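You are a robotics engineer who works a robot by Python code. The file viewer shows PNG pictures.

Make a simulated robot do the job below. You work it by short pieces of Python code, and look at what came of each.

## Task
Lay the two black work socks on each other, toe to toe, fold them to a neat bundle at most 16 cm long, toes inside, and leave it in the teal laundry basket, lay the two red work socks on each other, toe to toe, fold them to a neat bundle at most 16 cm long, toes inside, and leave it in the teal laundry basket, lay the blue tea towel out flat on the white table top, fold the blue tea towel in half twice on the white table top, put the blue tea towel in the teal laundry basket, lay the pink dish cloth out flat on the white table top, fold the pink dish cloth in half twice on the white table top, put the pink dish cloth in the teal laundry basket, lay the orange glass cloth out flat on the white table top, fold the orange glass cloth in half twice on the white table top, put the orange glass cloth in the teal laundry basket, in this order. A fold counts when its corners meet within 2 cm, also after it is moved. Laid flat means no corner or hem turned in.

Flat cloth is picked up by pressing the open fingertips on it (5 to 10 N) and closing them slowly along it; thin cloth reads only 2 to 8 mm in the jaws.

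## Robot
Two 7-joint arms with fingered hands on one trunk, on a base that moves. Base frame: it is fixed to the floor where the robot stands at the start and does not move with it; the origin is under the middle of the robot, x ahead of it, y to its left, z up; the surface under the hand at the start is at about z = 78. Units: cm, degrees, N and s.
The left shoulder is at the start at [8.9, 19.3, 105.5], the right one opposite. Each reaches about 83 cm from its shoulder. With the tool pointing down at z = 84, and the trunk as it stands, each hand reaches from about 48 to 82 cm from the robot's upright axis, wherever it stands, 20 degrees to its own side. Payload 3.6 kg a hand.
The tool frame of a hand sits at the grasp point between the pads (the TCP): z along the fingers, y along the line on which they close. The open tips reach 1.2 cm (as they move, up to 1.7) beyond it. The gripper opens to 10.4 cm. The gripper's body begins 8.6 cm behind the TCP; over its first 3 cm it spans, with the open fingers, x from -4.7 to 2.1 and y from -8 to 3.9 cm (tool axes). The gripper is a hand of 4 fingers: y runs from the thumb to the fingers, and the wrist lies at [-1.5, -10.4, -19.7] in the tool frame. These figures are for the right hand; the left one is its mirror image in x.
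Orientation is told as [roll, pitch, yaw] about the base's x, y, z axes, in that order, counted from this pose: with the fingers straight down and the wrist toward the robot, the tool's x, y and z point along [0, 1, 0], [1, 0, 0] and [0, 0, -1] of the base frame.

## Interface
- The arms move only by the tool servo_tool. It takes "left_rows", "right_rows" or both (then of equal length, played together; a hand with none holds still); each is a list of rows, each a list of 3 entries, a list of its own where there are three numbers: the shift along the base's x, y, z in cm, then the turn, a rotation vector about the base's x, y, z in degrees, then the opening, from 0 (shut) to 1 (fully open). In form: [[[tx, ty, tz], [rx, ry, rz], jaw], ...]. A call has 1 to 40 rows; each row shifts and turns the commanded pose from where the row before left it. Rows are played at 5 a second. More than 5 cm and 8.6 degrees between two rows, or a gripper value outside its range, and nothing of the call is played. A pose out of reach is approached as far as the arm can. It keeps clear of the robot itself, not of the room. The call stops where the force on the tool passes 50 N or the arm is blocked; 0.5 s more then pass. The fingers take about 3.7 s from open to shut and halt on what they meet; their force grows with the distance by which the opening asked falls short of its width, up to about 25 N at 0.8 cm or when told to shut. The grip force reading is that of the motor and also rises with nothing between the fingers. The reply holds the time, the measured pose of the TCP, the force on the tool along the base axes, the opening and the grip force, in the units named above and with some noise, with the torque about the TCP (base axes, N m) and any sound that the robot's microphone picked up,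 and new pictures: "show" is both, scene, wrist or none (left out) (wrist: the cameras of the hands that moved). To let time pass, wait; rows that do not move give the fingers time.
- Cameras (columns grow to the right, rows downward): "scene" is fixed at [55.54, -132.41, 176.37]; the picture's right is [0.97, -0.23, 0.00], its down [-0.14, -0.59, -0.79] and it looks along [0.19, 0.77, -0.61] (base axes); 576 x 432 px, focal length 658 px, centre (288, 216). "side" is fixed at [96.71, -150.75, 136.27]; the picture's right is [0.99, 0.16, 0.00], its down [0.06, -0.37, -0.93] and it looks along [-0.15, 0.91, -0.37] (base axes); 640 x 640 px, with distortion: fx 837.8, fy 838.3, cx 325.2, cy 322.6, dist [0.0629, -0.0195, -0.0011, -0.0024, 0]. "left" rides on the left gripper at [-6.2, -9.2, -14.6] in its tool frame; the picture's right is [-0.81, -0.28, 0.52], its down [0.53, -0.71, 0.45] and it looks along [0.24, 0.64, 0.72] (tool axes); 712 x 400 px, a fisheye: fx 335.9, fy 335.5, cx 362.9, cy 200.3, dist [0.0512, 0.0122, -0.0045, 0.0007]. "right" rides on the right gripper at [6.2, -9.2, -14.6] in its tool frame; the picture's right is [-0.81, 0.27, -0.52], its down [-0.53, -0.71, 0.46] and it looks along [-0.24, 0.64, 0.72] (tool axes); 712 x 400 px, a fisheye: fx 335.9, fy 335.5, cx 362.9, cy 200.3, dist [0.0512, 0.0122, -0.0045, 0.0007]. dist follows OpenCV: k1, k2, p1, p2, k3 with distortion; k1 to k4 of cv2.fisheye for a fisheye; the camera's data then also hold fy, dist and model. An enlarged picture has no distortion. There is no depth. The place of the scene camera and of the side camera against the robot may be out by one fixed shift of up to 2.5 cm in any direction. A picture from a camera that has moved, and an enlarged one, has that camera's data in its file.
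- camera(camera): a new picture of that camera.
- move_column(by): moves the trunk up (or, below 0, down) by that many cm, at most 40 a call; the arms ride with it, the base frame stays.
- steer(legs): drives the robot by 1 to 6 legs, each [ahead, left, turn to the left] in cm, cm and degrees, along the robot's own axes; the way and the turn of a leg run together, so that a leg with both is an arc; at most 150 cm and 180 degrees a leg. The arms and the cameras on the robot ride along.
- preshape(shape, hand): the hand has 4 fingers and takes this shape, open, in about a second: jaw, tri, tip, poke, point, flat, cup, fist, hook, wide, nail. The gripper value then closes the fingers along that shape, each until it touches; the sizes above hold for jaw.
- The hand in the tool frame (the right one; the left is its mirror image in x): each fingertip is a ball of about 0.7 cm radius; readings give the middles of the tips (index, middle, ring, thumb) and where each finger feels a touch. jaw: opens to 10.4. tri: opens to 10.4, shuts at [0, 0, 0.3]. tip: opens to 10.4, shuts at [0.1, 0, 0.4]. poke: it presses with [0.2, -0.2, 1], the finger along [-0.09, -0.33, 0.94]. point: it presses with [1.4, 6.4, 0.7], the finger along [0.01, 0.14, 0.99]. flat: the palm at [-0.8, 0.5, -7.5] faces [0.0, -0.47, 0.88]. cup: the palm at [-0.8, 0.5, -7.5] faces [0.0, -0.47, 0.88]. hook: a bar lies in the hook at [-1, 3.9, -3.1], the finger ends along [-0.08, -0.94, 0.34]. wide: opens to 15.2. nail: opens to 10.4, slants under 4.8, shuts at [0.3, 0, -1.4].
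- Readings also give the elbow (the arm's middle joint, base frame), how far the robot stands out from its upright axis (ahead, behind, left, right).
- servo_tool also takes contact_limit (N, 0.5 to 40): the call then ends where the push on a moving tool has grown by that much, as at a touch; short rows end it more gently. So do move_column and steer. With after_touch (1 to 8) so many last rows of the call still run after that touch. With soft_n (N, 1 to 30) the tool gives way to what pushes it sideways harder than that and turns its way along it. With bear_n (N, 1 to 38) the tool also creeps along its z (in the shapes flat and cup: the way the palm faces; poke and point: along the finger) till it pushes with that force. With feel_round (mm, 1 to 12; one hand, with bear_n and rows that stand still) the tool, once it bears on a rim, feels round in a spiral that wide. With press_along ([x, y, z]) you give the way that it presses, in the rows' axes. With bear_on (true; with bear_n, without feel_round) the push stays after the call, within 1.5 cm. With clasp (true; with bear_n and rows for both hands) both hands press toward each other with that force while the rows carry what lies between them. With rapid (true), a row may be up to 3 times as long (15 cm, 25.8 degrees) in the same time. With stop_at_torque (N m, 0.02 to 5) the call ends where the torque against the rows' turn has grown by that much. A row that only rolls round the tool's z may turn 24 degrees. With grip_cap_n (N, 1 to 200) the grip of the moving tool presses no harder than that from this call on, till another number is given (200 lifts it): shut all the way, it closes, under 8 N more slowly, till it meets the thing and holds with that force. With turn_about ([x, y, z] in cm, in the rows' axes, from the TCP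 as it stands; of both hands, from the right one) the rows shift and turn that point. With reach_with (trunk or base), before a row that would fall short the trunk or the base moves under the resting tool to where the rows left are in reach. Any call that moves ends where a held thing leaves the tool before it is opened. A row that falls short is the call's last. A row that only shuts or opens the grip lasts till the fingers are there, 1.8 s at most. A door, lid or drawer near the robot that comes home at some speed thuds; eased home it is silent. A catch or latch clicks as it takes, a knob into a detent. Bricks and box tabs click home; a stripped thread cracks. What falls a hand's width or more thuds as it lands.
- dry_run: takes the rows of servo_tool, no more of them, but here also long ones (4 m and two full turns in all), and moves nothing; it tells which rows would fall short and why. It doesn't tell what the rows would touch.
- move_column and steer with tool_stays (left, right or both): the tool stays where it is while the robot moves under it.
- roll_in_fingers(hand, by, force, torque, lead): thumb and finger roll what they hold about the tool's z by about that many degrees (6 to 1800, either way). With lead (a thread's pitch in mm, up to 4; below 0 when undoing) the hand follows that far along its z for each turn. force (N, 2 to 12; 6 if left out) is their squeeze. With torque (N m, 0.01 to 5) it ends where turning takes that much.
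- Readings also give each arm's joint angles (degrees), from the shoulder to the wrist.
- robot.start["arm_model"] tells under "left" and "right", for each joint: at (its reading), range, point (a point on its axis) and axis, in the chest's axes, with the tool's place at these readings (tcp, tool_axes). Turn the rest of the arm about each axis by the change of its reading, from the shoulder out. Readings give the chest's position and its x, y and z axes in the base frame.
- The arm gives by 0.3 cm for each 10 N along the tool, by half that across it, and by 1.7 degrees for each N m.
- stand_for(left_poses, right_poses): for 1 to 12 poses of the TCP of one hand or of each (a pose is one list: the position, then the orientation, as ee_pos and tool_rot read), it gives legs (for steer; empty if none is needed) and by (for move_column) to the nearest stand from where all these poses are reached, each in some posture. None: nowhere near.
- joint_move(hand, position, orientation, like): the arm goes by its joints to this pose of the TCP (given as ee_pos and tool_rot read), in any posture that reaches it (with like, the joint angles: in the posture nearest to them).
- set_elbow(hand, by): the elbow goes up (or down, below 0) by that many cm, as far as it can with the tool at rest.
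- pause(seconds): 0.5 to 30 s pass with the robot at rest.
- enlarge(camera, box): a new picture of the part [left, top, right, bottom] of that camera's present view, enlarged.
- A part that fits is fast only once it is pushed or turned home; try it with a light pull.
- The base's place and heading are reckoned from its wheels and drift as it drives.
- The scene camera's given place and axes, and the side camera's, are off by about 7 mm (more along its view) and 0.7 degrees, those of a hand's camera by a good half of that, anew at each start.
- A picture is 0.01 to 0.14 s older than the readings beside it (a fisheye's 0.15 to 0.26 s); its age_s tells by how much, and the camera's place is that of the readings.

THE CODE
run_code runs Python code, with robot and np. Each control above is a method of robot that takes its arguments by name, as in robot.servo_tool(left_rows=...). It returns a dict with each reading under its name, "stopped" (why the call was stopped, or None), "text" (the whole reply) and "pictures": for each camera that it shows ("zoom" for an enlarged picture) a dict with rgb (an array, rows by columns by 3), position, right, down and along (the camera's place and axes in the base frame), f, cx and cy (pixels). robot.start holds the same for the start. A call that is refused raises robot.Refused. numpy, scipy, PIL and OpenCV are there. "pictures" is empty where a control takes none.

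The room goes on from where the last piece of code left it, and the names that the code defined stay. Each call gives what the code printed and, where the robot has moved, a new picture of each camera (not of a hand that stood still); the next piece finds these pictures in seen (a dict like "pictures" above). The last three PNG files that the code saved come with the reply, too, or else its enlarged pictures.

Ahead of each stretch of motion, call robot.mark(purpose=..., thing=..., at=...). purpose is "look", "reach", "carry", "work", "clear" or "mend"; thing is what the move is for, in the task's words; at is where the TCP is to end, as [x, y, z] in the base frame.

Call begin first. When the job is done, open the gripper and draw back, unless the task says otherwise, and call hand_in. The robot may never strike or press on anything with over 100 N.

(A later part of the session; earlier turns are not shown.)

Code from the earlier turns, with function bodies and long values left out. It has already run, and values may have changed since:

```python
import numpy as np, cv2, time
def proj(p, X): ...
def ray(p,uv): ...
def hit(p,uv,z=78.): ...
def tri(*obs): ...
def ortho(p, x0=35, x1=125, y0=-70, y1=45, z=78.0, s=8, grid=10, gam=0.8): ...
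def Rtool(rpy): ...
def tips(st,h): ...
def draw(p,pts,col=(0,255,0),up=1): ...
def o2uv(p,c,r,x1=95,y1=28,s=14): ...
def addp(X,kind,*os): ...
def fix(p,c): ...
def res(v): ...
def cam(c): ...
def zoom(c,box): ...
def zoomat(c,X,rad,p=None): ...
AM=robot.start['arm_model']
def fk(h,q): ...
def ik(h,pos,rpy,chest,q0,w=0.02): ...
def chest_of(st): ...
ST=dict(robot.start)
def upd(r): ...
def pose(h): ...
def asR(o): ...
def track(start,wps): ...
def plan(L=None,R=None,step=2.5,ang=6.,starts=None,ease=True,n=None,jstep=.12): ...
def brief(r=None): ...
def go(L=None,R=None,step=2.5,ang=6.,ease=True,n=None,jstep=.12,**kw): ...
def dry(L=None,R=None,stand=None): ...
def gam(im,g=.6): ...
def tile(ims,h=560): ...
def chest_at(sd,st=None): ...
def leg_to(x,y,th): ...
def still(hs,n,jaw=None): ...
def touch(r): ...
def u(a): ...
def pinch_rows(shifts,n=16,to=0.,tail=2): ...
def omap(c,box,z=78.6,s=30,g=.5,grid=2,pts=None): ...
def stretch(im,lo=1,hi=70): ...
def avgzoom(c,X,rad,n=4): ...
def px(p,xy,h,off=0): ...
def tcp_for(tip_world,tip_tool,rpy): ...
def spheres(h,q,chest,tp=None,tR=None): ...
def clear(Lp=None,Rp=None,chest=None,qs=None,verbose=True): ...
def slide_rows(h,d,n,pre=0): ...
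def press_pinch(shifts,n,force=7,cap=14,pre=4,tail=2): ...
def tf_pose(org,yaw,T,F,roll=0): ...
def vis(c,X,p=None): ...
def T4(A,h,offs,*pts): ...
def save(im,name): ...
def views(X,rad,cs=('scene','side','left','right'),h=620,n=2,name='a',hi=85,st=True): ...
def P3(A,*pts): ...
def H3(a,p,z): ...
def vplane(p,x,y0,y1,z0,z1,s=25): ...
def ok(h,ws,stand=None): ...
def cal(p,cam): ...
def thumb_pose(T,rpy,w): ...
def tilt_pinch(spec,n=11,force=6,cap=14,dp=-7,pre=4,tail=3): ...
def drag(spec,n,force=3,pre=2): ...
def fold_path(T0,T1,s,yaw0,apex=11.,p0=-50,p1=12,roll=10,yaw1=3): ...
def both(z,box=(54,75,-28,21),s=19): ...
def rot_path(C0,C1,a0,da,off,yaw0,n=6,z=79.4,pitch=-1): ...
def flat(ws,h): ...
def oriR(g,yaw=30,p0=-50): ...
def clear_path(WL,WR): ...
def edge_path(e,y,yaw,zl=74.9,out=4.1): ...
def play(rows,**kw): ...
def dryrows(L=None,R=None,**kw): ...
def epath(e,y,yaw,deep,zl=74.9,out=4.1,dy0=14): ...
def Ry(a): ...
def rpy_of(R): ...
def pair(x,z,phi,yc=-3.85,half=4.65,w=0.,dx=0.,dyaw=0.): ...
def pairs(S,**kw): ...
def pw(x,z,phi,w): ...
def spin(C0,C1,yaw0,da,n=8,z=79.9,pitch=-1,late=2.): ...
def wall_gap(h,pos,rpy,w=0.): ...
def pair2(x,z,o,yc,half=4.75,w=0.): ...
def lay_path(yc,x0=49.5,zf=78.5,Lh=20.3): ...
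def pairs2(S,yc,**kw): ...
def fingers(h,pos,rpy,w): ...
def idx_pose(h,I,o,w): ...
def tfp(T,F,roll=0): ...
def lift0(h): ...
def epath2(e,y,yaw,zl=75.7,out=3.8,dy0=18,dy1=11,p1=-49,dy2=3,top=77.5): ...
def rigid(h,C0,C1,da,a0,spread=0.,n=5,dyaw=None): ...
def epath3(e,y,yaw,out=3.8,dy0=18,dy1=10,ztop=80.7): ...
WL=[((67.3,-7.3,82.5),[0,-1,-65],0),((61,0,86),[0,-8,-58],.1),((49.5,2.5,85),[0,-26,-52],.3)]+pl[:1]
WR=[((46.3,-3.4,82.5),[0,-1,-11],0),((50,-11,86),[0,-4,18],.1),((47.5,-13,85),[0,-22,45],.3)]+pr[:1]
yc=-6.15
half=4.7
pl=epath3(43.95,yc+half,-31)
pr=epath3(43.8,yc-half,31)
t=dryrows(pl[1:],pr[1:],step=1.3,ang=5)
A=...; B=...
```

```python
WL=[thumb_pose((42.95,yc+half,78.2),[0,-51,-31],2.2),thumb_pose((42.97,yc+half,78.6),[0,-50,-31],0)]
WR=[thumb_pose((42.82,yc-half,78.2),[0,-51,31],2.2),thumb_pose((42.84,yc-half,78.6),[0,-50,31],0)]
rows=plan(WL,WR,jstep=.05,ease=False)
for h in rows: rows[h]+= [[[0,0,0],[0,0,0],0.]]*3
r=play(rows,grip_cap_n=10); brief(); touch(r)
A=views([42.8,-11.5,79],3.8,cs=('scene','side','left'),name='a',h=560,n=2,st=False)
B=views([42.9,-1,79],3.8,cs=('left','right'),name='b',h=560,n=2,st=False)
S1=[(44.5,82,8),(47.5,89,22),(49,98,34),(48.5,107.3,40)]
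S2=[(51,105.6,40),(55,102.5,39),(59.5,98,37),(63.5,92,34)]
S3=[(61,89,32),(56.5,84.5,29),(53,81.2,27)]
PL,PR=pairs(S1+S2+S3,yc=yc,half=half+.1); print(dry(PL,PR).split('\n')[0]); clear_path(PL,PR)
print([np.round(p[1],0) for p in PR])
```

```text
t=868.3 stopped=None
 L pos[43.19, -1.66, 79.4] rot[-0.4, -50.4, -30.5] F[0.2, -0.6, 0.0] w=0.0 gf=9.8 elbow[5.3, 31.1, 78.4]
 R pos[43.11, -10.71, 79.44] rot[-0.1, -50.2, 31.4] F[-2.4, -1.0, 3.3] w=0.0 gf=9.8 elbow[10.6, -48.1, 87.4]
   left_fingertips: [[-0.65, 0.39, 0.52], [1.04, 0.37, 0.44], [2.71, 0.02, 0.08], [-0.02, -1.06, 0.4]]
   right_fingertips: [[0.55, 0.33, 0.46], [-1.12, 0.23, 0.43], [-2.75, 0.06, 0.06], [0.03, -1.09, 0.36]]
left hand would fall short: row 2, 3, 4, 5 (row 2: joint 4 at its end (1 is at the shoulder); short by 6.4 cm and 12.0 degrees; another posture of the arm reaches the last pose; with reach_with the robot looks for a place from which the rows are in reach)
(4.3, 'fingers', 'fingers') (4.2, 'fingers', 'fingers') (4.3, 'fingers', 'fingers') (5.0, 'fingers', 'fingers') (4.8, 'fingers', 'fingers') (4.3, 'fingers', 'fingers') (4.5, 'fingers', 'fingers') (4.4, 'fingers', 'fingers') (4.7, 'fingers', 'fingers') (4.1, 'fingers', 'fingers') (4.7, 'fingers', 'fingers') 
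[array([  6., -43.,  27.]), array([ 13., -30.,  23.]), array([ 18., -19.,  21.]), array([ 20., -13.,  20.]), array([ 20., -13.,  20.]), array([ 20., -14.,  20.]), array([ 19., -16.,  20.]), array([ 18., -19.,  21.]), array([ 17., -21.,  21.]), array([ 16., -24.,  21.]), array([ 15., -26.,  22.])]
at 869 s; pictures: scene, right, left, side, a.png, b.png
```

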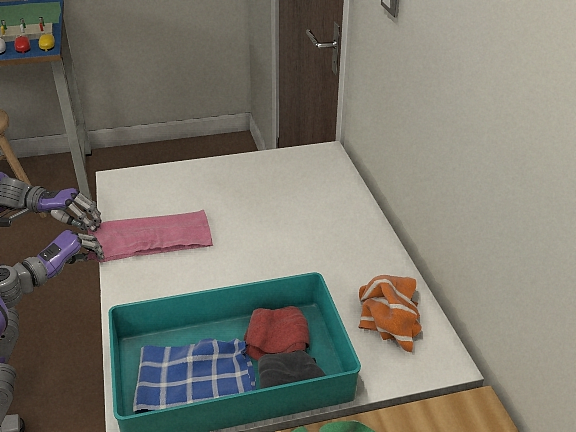

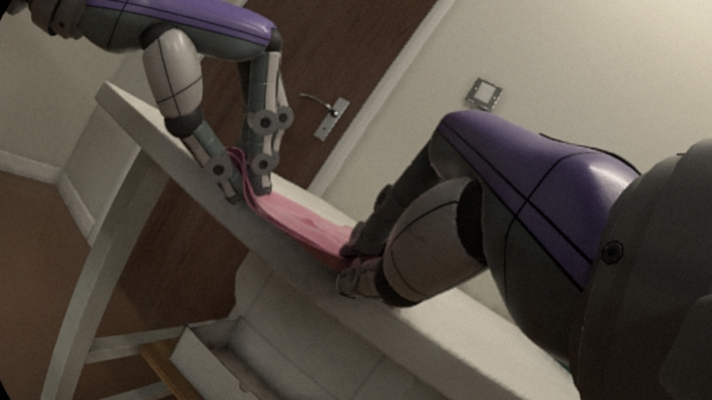

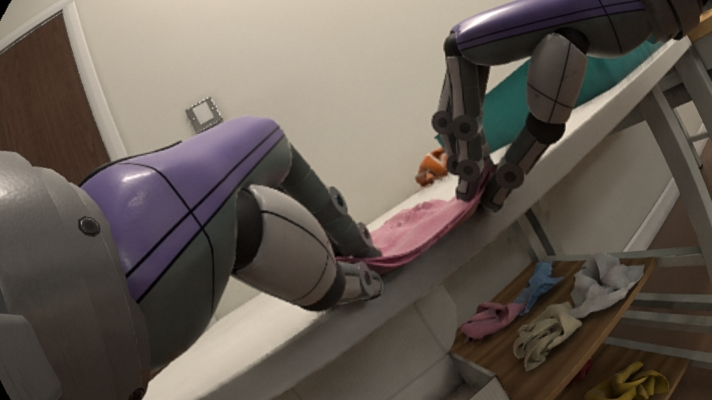

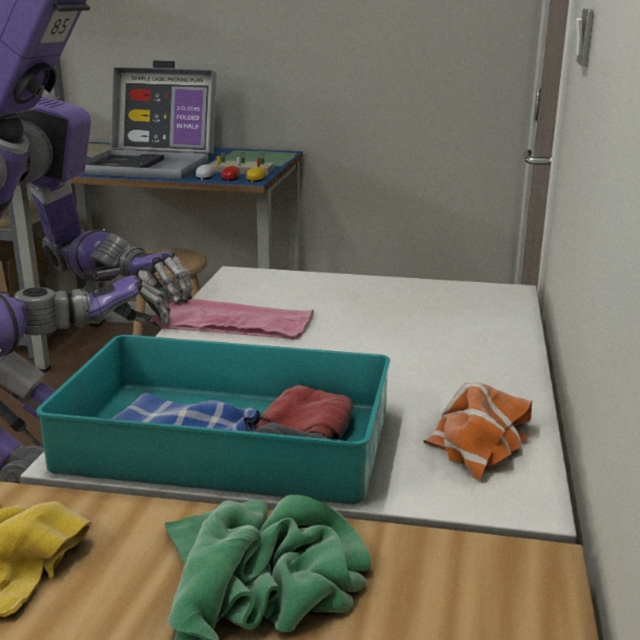

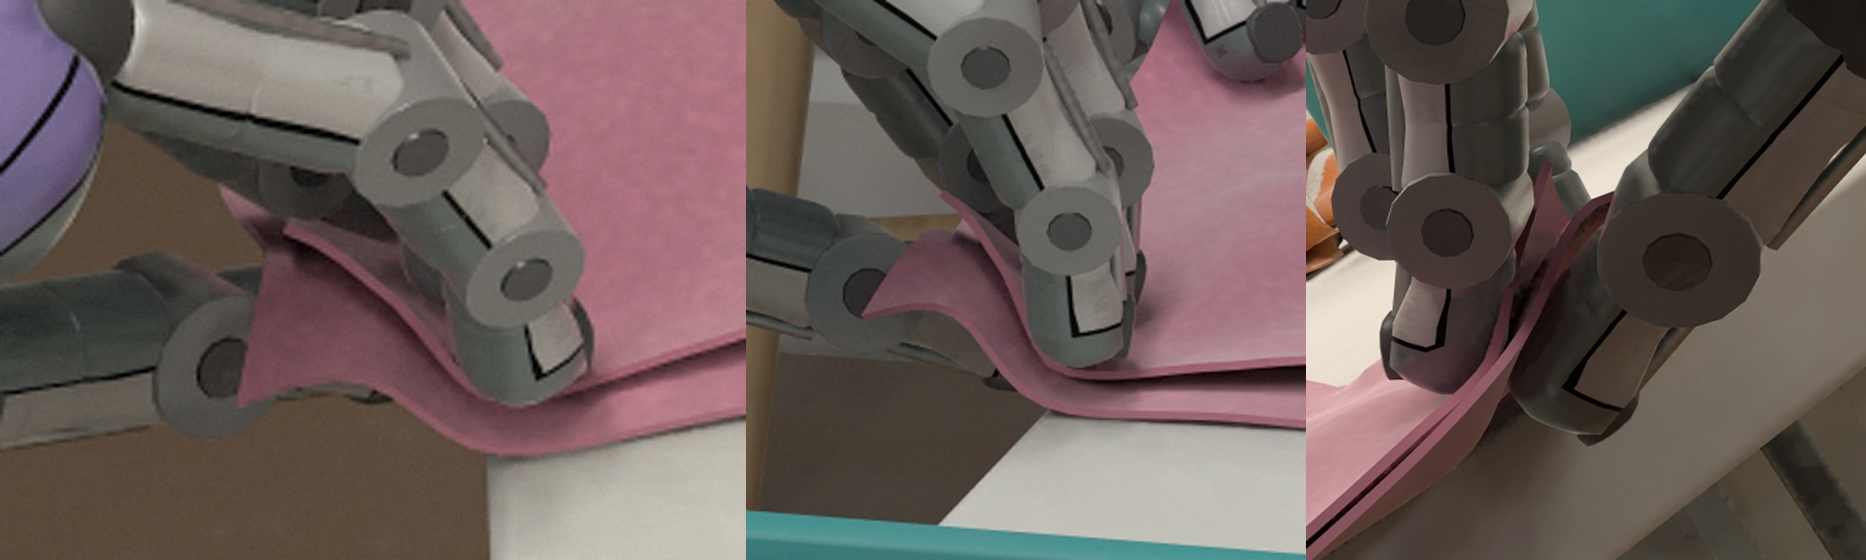

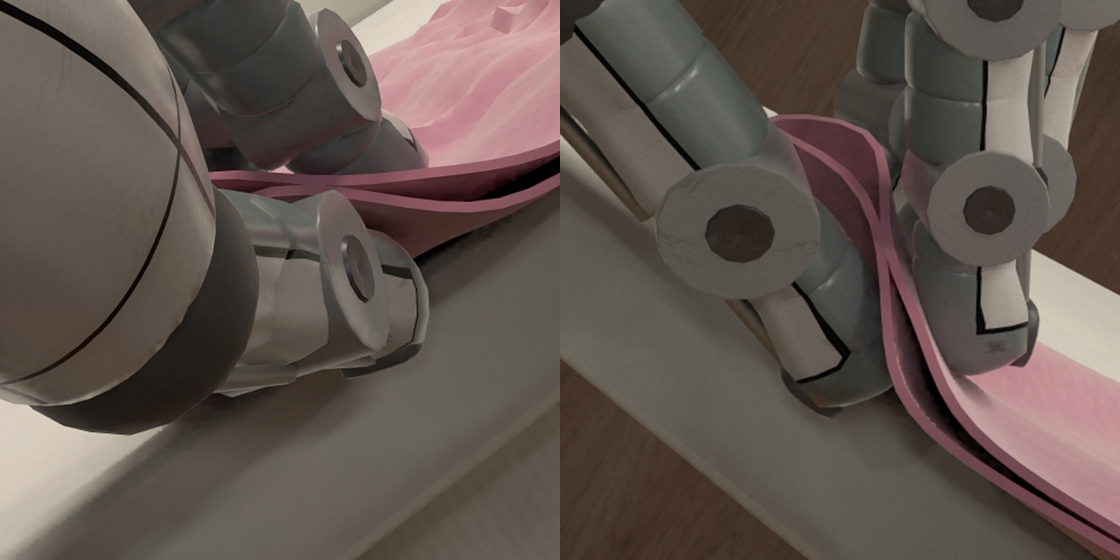

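```python
print(ST['left_joint angles'],ST['right_joint angles'])
for S1 in ([(45,81.5,11),(48.5,88,28),(50.5,97,38),(50.5,107.3,45)],[(45,82,14),(49,88,32),(51,97,46),(50,107.3,52)],[(45,82,14),(50,88,30),(53,97,40),(53,107.3,45)],[(45.5,82,16),(51,88,34),(55,97,42),(55,107.3,42)]):
    x0=S1[-1][0]; ph=S1[-1][2]
    S2=[(x0+2.5,105.6,ph),(x0+6.5,102.5,ph-2),(x0+11,98,ph-5),(x0+15,92,36)]
    S3=[(x0+12.5,89,33),(x0+8,84.5,29),(x0+4.5,81.2,27)]
    PL,PR=pairs(S1,yc=yc,half=half+.1); print(S1,dryrows(PL,PR,step=2.5,ang=5)[:330])
    PL,PR=pairs(S1+S2+S3,yc=yc,half=half+.1); print('   ',dry(PL,PR).split('\n')[0][:200])
```

```text
[21.4, 31.9, -33.2, 137.5, -23.5, -25.1, 39.9] [32.5, 58.5, -45.9, 138.7, -53.4, -31.5, 88.8]
[(45, 81.5, 11), (48.5, 88, 28), (50.5, 97, 38), (50.5, 107.3, 45)] N=15 every row is in reach
    every row is in reach
[(45, 82, 14), (49, 88, 32), (51, 97, 46), (50, 107.3, 52)] N=16 every row is in reach
    every row is in reach
[(45, 82, 14), (50, 88, 30), (53, 97, 40), (53, 107.3, 45)] N=16 every row is in reach
    every row is in reach
[(45.5, 82, 16), (51, 88, 34), (55, 97, 42), (55, 107.3, 42)] N=17 every row is in reach
    every row is in reach
at 869 s; pictures: scene, side
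```

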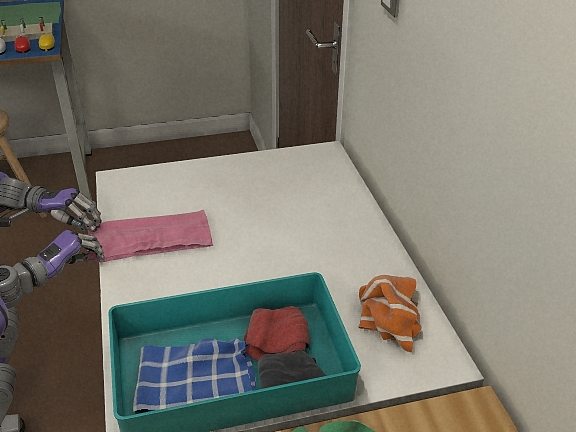

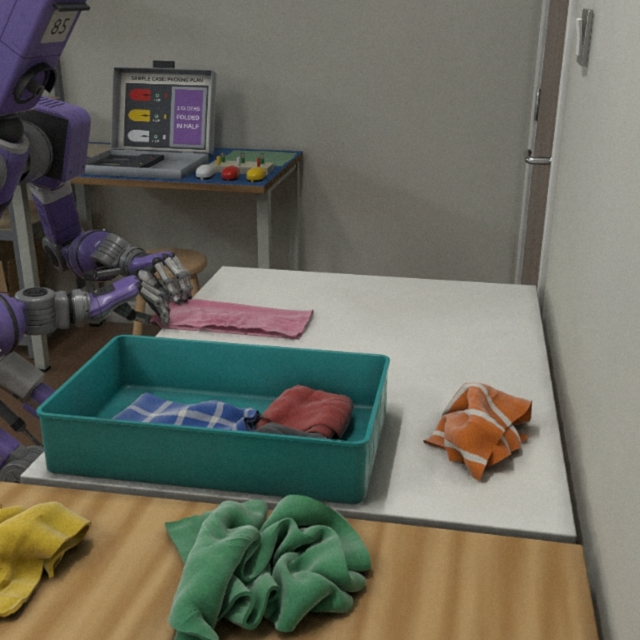

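```python
robot.mark(purpose='work',thing='pink dish cloth',at=[55,-10.9,81.5])
S1=[(45,81.5,11),(48.5,88,28),(50.5,97,38),(50.5,107.0,45)]
PL,PR=pairs(S1,yc=yc,half=half+.1)
r=go(PL,PR,step=2.2,ang=5); touch(r)
A=views([51,-6,92],17,cs=('scene','side'),name='a',h=700,n=1,st=False)
B=views([51,-10,80],6,cs=('scene','side'),name='b',h=600,n=2,st=False)
```

```text
t=872.2 stopped=None
 L pos[51.09, -1.48, 107.34] rot[-21.3, -8.3, -20.1] F[-0.3, -2.1, -0.4] w=0.0 gf=10.1 elbow[37.8, 27.9, 100.3]
 R pos[51.16, -10.78, 107.29] rot[21.6, -8.4, 19.3] F[0.1, 1.5, 0.3] w=0.0 gf=9.3 elbow[32.3, -44.0, 105.6]
   left_fingertips: [[-0.62, 0.46, 0.41], [1.06, 0.27, 0.29], [2.71, 0.02, 0.08], [0.13, -0.89, 0.39]]
   right_fingertips: [[0.55, 0.33, 0.46], [-1.12, 0.23, 0.43], [-2.75, 0.06, 0.06], [0.03, -1.09, 0.36]]
at 874 s; pictures: scene, right, left, side, a.png, b.png
```

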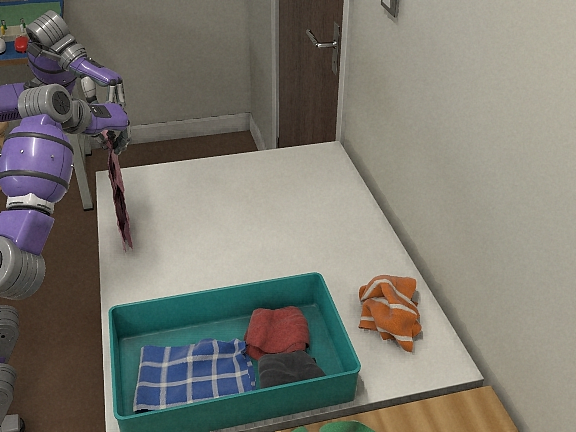

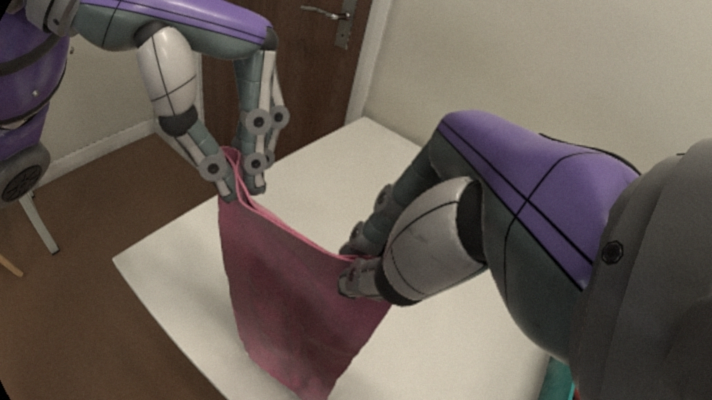

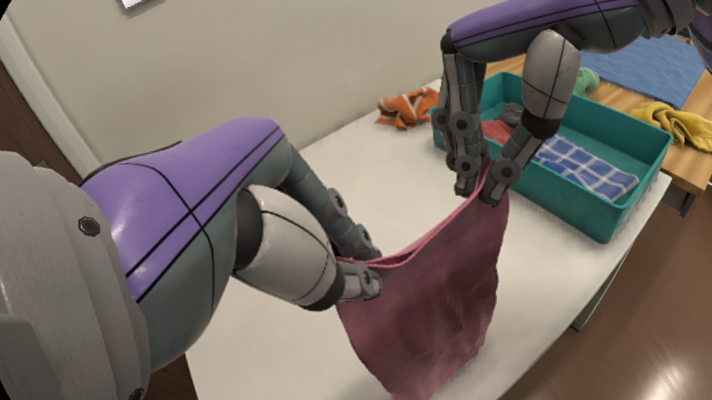

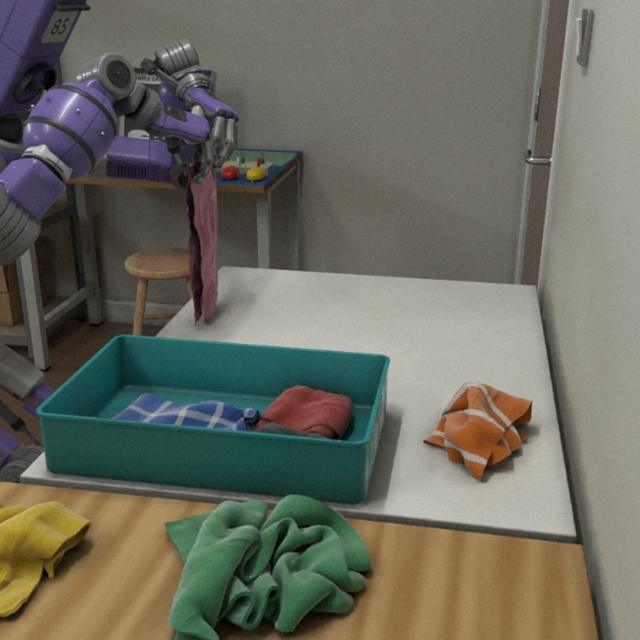

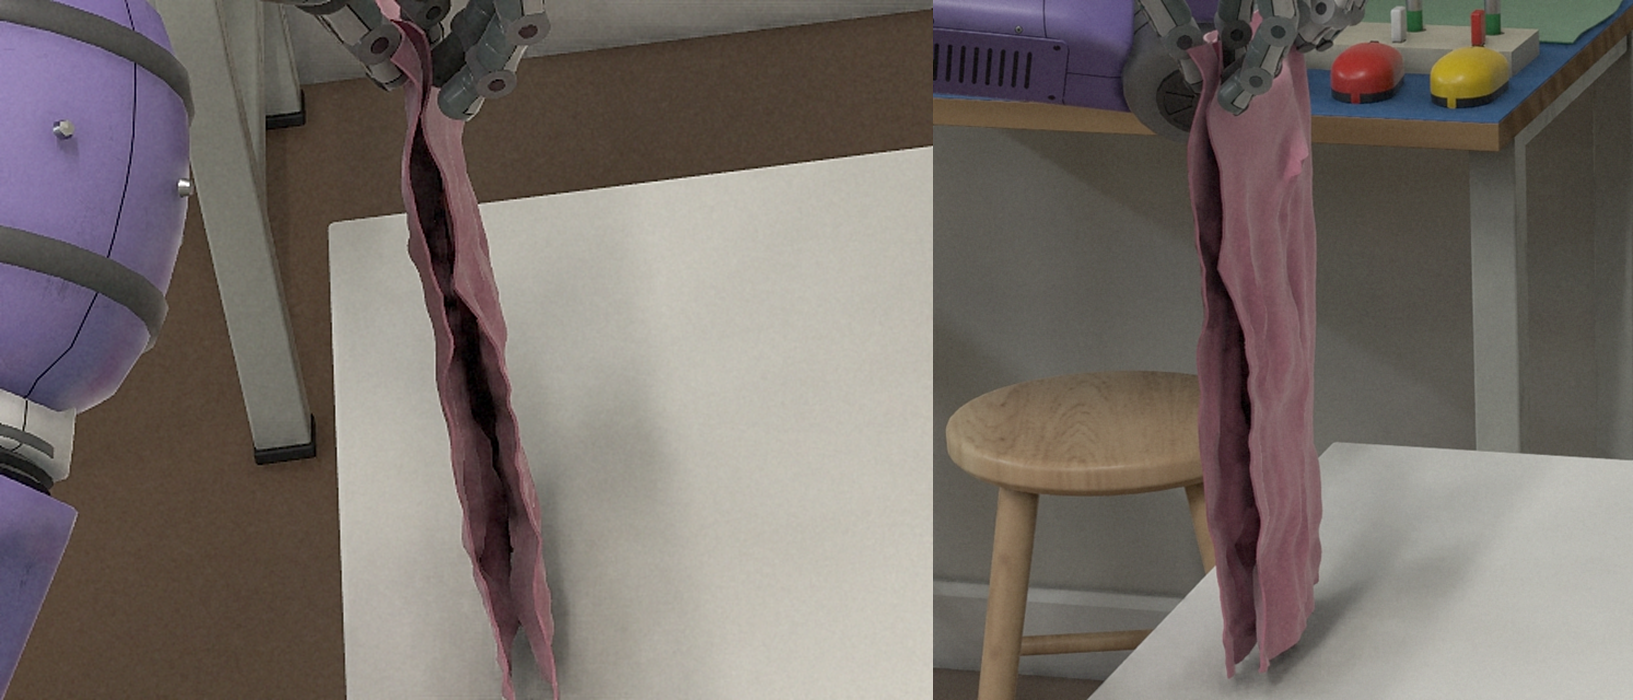

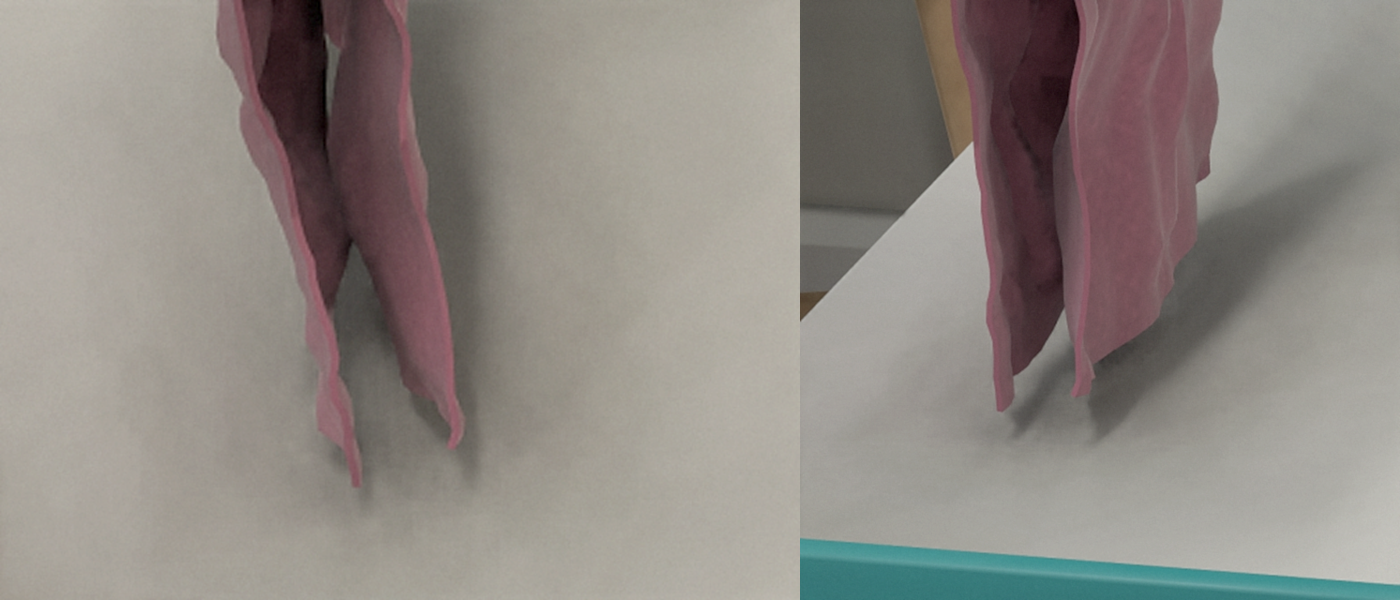

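```python
S2=[(53,105.6,45),(57,104.0,44),(61,101.2,42),(65,97,39),(68.5,92.5,36)]
PL,PR=pairs(S2,yc=yc,half=half-.05)
t=dryrows(PL,PR,step=1.6,ang=5); print(t)
if 'every' in t:
    r=go(PL,PR,step=1.6,ang=5); touch(r)
    A=views([62,-6,85],13,cs=('scene','side'),name='a',h=700,n=1,st=False)
    B=views([55.5,-12,79],4.5,cs=('scene','side','right'),name='b',h=560,n=2,st=False)
    save(np.hstack([omap('scene',(46,76,-20,8),z=78.8,s=22,g=.8,grid=5),both(78.9,(46,76,-20,8),22)]),'c')
```

```text
N=17 every row is in reach
t=878.2 stopped=None
 L pos[69.24, -1.64, 92.95] rot[-18.7, -17.4, -20.2] F[-0.3, -0.7, -0.1] w=0.0 gf=9.7 elbow[36.6, 25.3, 93.2]
 R pos[69.16, -10.71, 92.97] rot[18.1, -17.3, 20.5] F[-0.4, -0.1, 0.0] w=0.0 gf=10.1 elbow[35.0, -39.1, 98.3]
   left_fingertips: [[-0.62, 0.46, 0.41], [1.06, 0.27, 0.29], [2.71, 0.02, 0.08], [0.13, -0.89, 0.39]]
   right_fingertips: [[0.55, 0.33, 0.46], [-1.12, 0.23, 0.43], [-2.75, 0.06, 0.06], [0.03, -1.09, 0.36]]
at 878 s; pictures: scene, right, left, side, a.png, b.png, c.png
```

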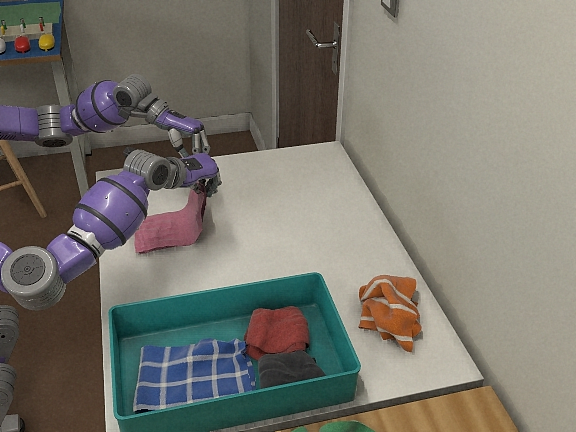

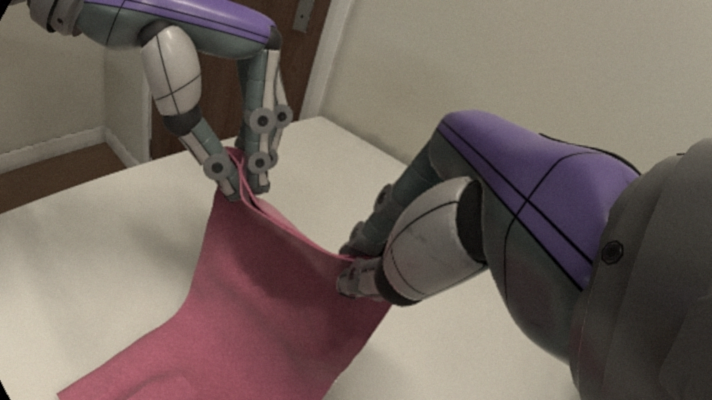

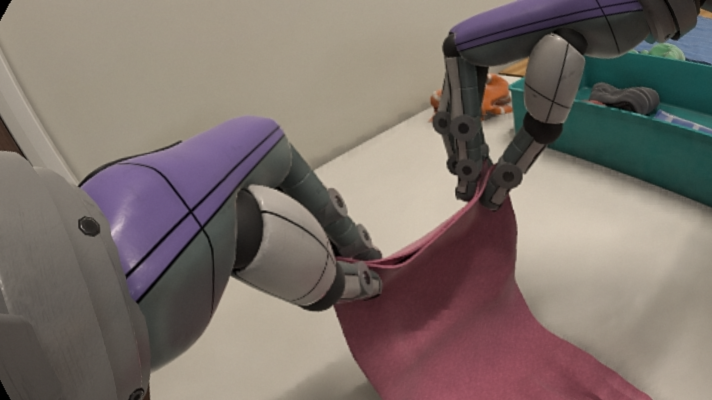

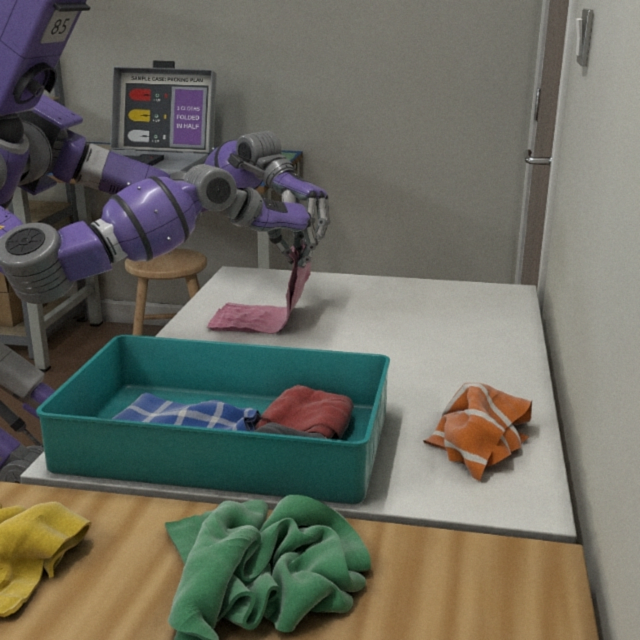

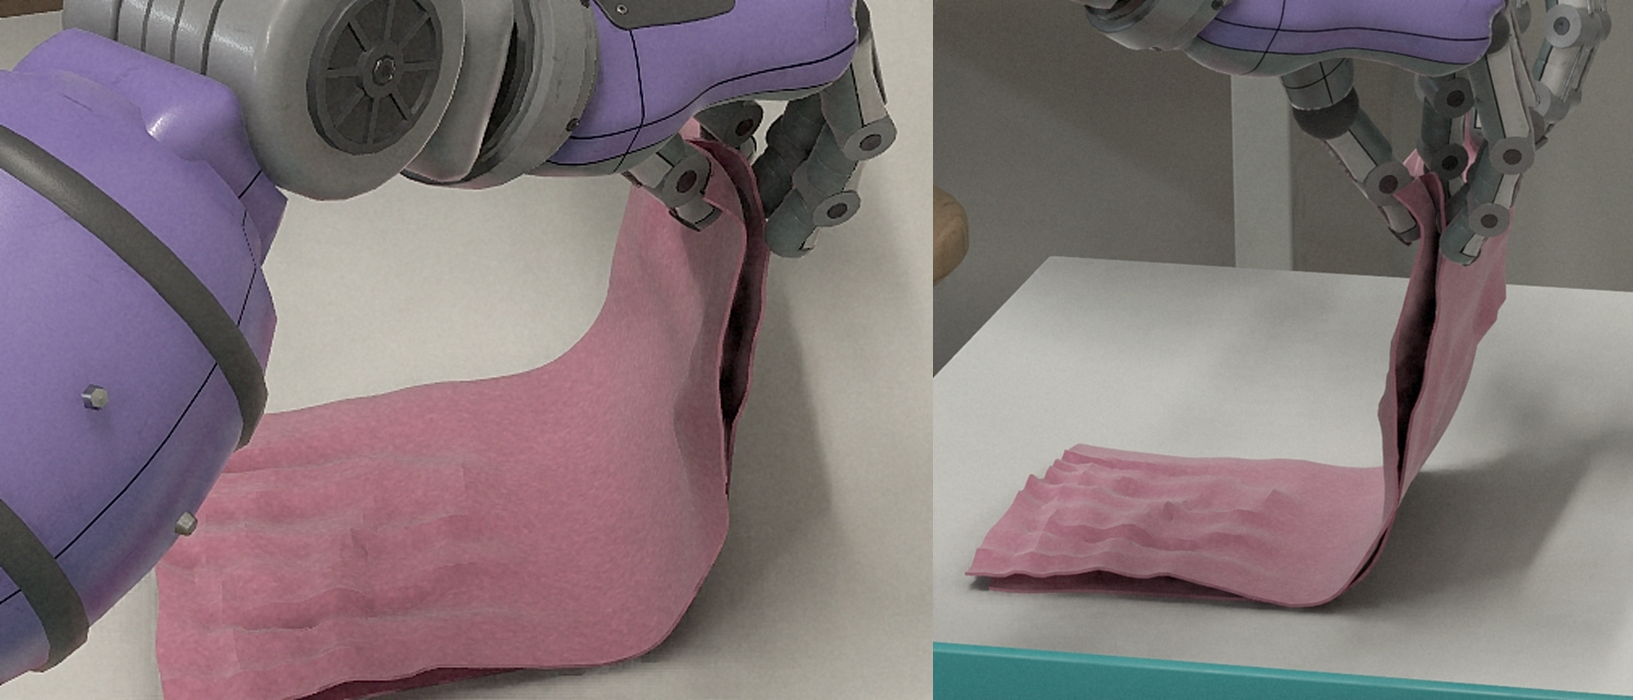

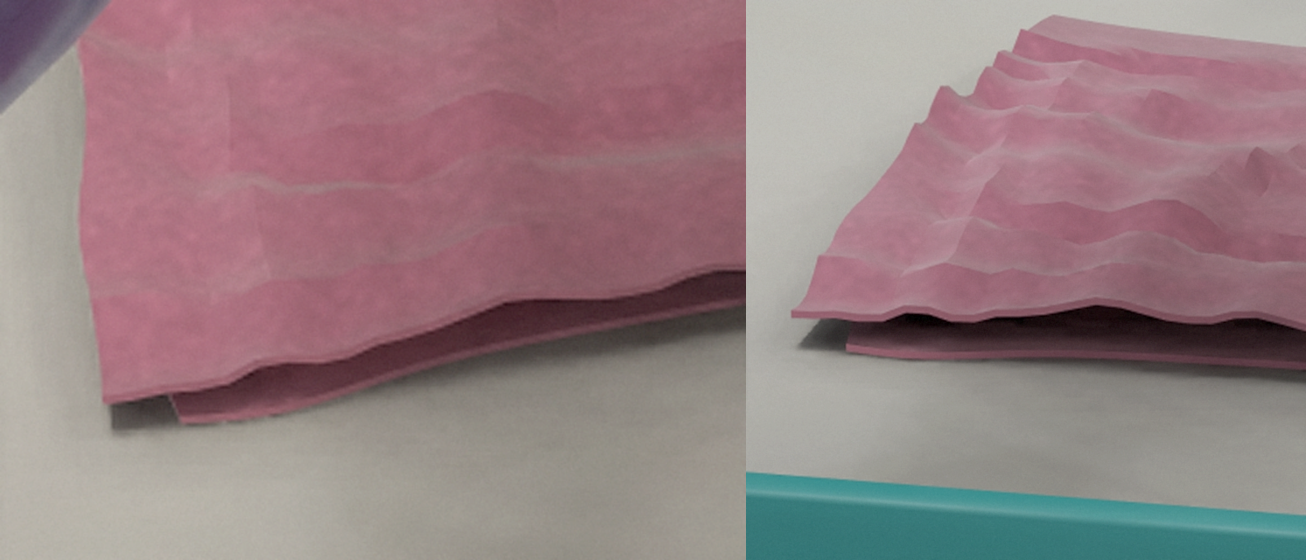

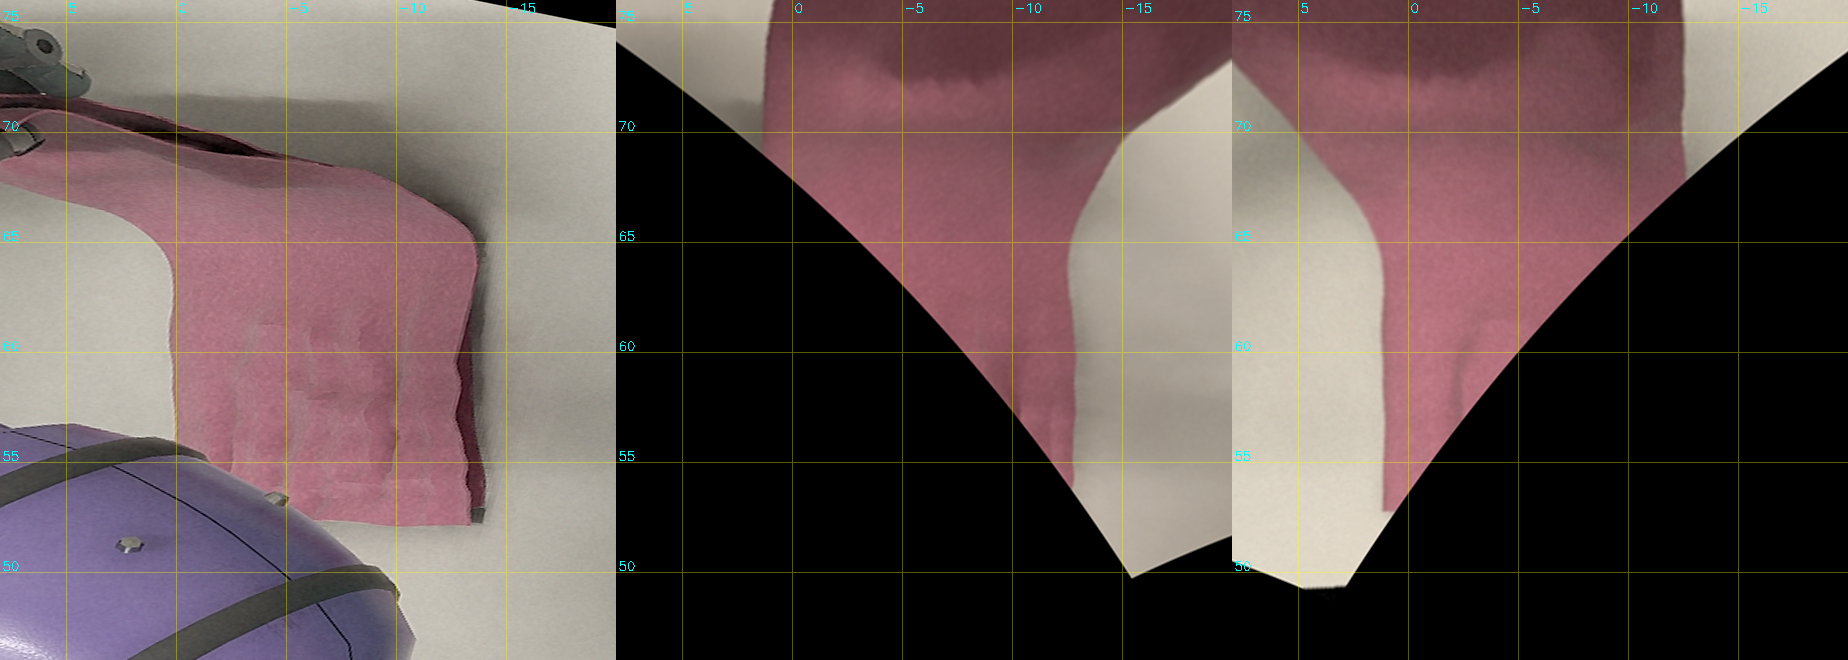

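```python
print(P3(B,(104,402),(792,313)),P3(B,(181,423),(847,350)))
yc=-6.25
S3=[(66.8,90.8,35),(63.5,88.2,33),(59.5,84.8,30),(56.5,82.3,27),(54.7,81.2,25)]
PL,PR=pairs(S3,yc=yc,half=half-.05)
t=dryrows(PL,PR,step=1.5,ang=5); print(t)
if 'every' in t:
    r=go(PL,PR,step=1.5,ang=5); touch(r)
    A=views([60,-6,80],11,cs=('scene','side'),name='a',h=700,n=1,st=False)
    B=views([54,-12,80],4.,cs=('scene','side','left'),name='b',h=560,n=2,st=False)
    C=views([54,0,80],4.,cs=('left','right'),name='c',h=560,n=2,st=False)
```

```text
(array([ 52.09, -13.12,  78.63]), [0.01, 0.01]) (array([ 52.93, -13.05,  78.05]), [0.02, 0.02])
N=14 every row is in reach
t=881.8 stopped=None
 L pos[55.17, -1.72, 81.85] rot[-14.5, -27.2, -21.9] F[0.2, -0.7, -0.1] w=0.0 gf=10.2 elbow[24.1, 31.6, 82.8]
 R pos[55.31, -10.79, 81.89] rot[14.5, -27.3, 22.0] F[-0.6, -0.3, 0.6] w=0.0 gf=10.0 elbow[23.6, -46.2, 90.7]
   left_fingertips: [[-0.62, 0.46, 0.41], [1.06, 0.27, 0.29], [2.71, 0.02, 0.08], [0.13, -0.89, 0.39]]
   right_fingertips: [[0.55, 0.33, 0.46], [-1.12, 0.23, 0.43], [-2.75, 0.06, 0.06], [0.03, -1.09, 0.36]]
at 882 s; pictures: scene, right, left, side, a.png, b.png, c.png
```

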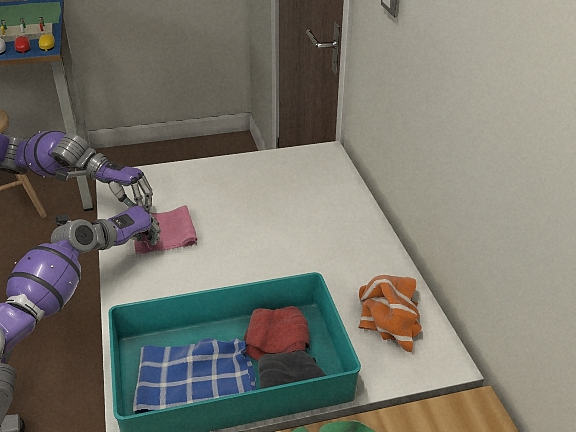

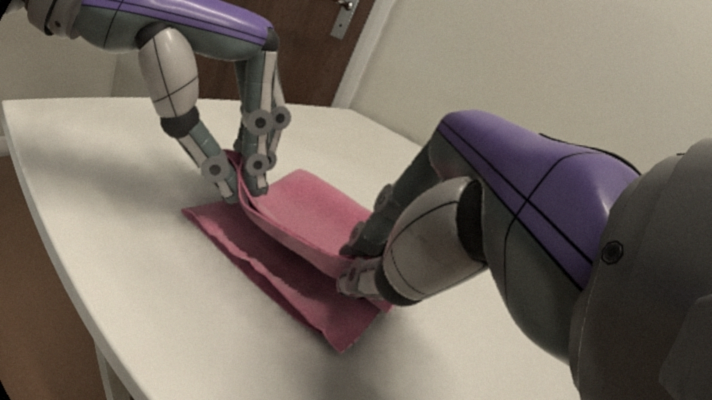

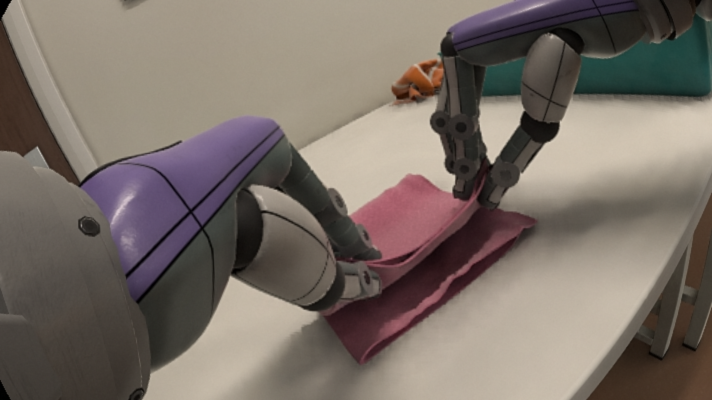

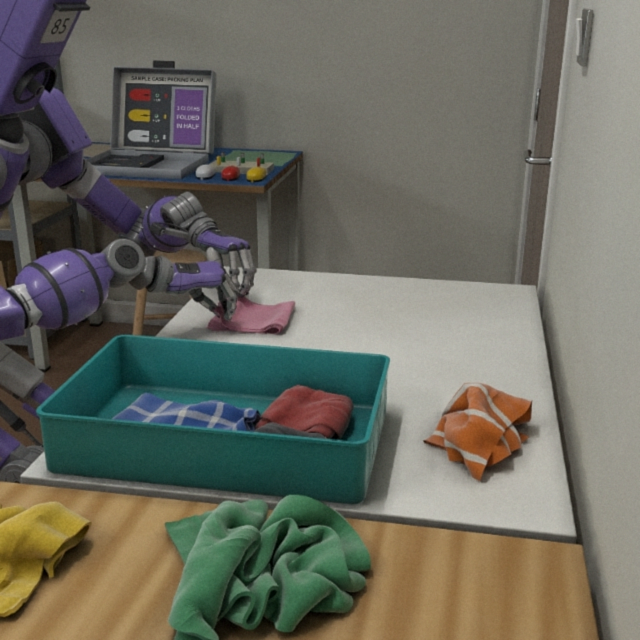

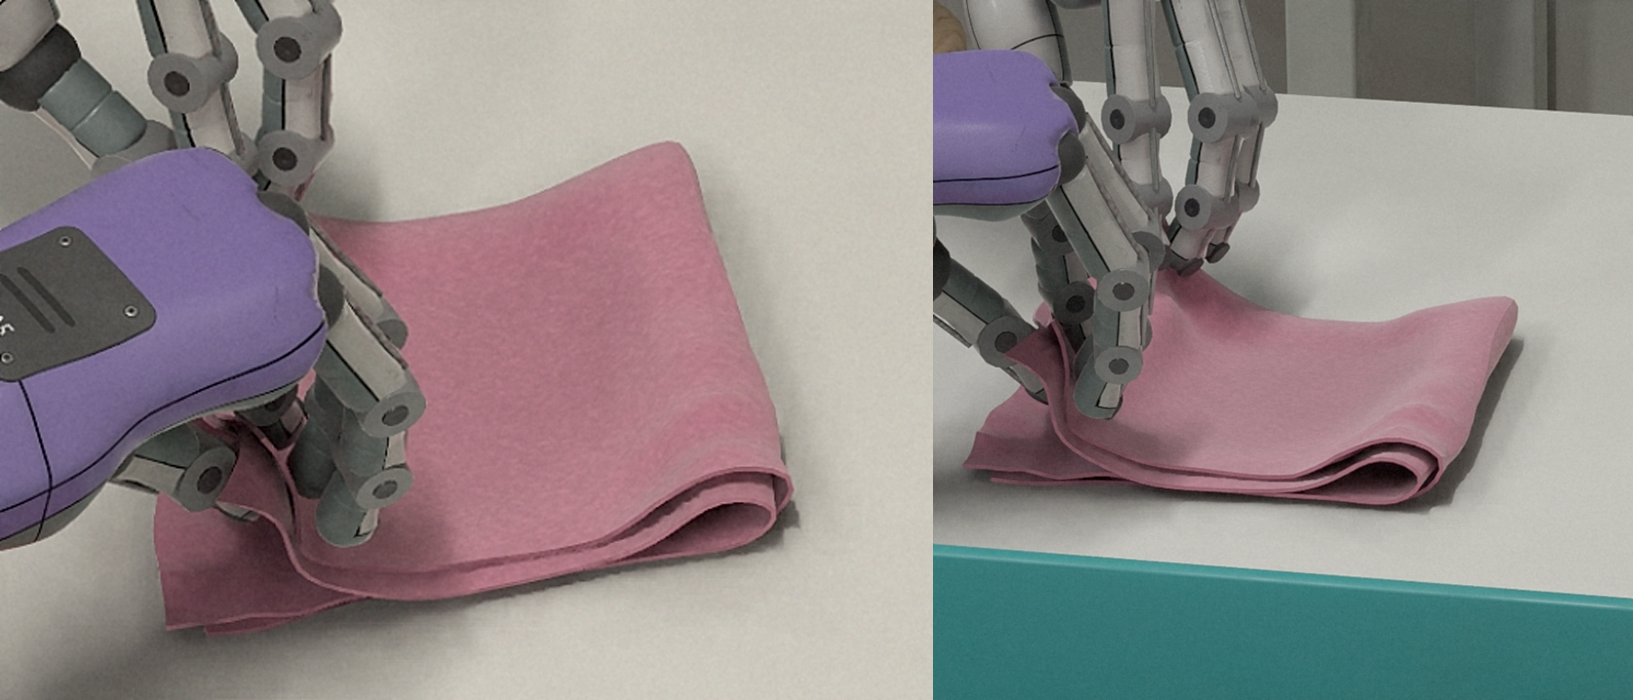

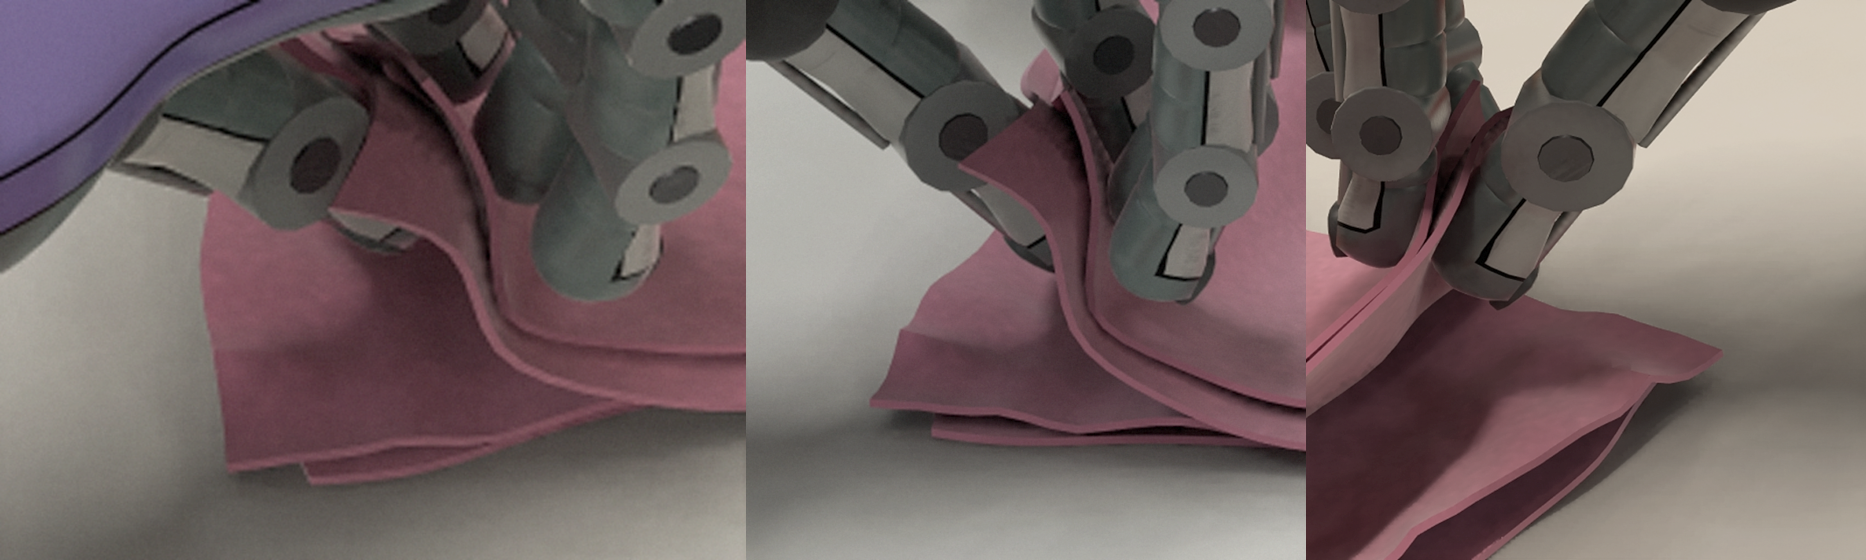

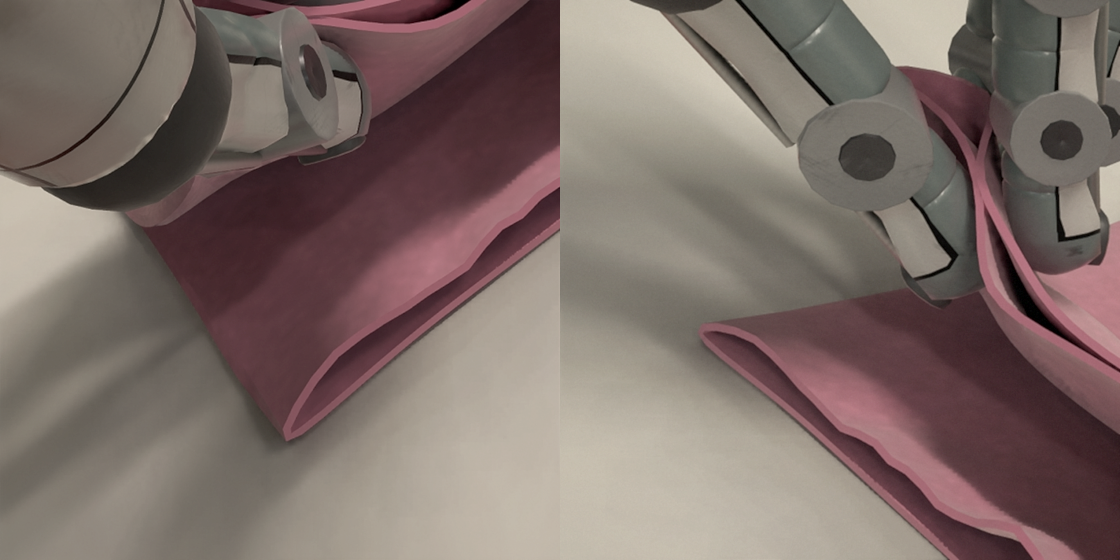

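```python
def onY(a,p,y):
    q0=H3(a,p,70.); q1=H3(a,p,90.); f=(y-q0[1])/(q1[1]-q0[1]); return q0+(q1-q0)*f
def land(a,pts,y):
    Q=np.array([onY(a,p,y) for p in pts]); L=np.linalg.norm(np.diff(Q,axis=0),axis=1).sum(); print(Q[[0,-1]].round(2).tolist(),'len',round(L,2),'lands',round(Q[0,0]-L,2))
print('L3 corner',P3(B,(331,210),(962,168)),'L4',P3(B,(385,55),(1062,90),(1477,80)))
land(B[1],[(1305,449),(1200,415),(1130,385),(1085,345),(1062,290),(1048,228),(1010,190),(962,168)],-13.5)
land(B[0],[(745,410),(640,405),(560,385),(500,350),(470,290),(440,240),(390,215),(331,210)],-13.5)
land(B[1],[(1305,408),(1200,385),(1130,345),(1097,300),(1088,200),(1088,140),(1062,90)],-12.6)
land(B[0],[(745,352),(640,350),(560,340),(510,310),(490,200),(450,110),(385,55)],-12.6)
print('L2',P3(B,(229,467),(872,402),(1720,352)),'L1',P3(B,(310,482),(933,434)),'left',P3(C,(288,435),(702,330)))
print('spine',P3(A,(790,487),(1440,468)))
```

```text
L3 corner (array([ 53.67, -13.45,  82.19]), [0.01, 0.01]) L4 (array([ 54.63, -11.98,  83.  ]), [0.14, 0.16, 0.13])
[[58.35, -13.5, 78.39], [53.67, -13.5, 82.21]] len 6.59 lands 51.76
[[57.76, -13.5, 78.47], [53.68, -13.5, 82.24]] len 6.04 lands 51.72
[[58.11, -12.6, 78.62], [54.86, -12.6, 83.08]] len 6.52 lands 51.59
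[[57.87, -12.6, 78.56], [54.51, -12.6, 83.56]] len 6.86 lands 51.0
L2 (array([ 52.11, -12.81,  78.37]), [0.07, 0.12, 0.15]) L1 (array([ 52.92, -13.03,  78.05]), [0.01, 0.01]) left (array([52.46,  1.19, 78.46]), [0.02, 0.02])
spine (array([ 66.47, -12.54,  79.21]), [0.04, 0.04])
at 882 s; pictures: none, as the robot has not moved
```

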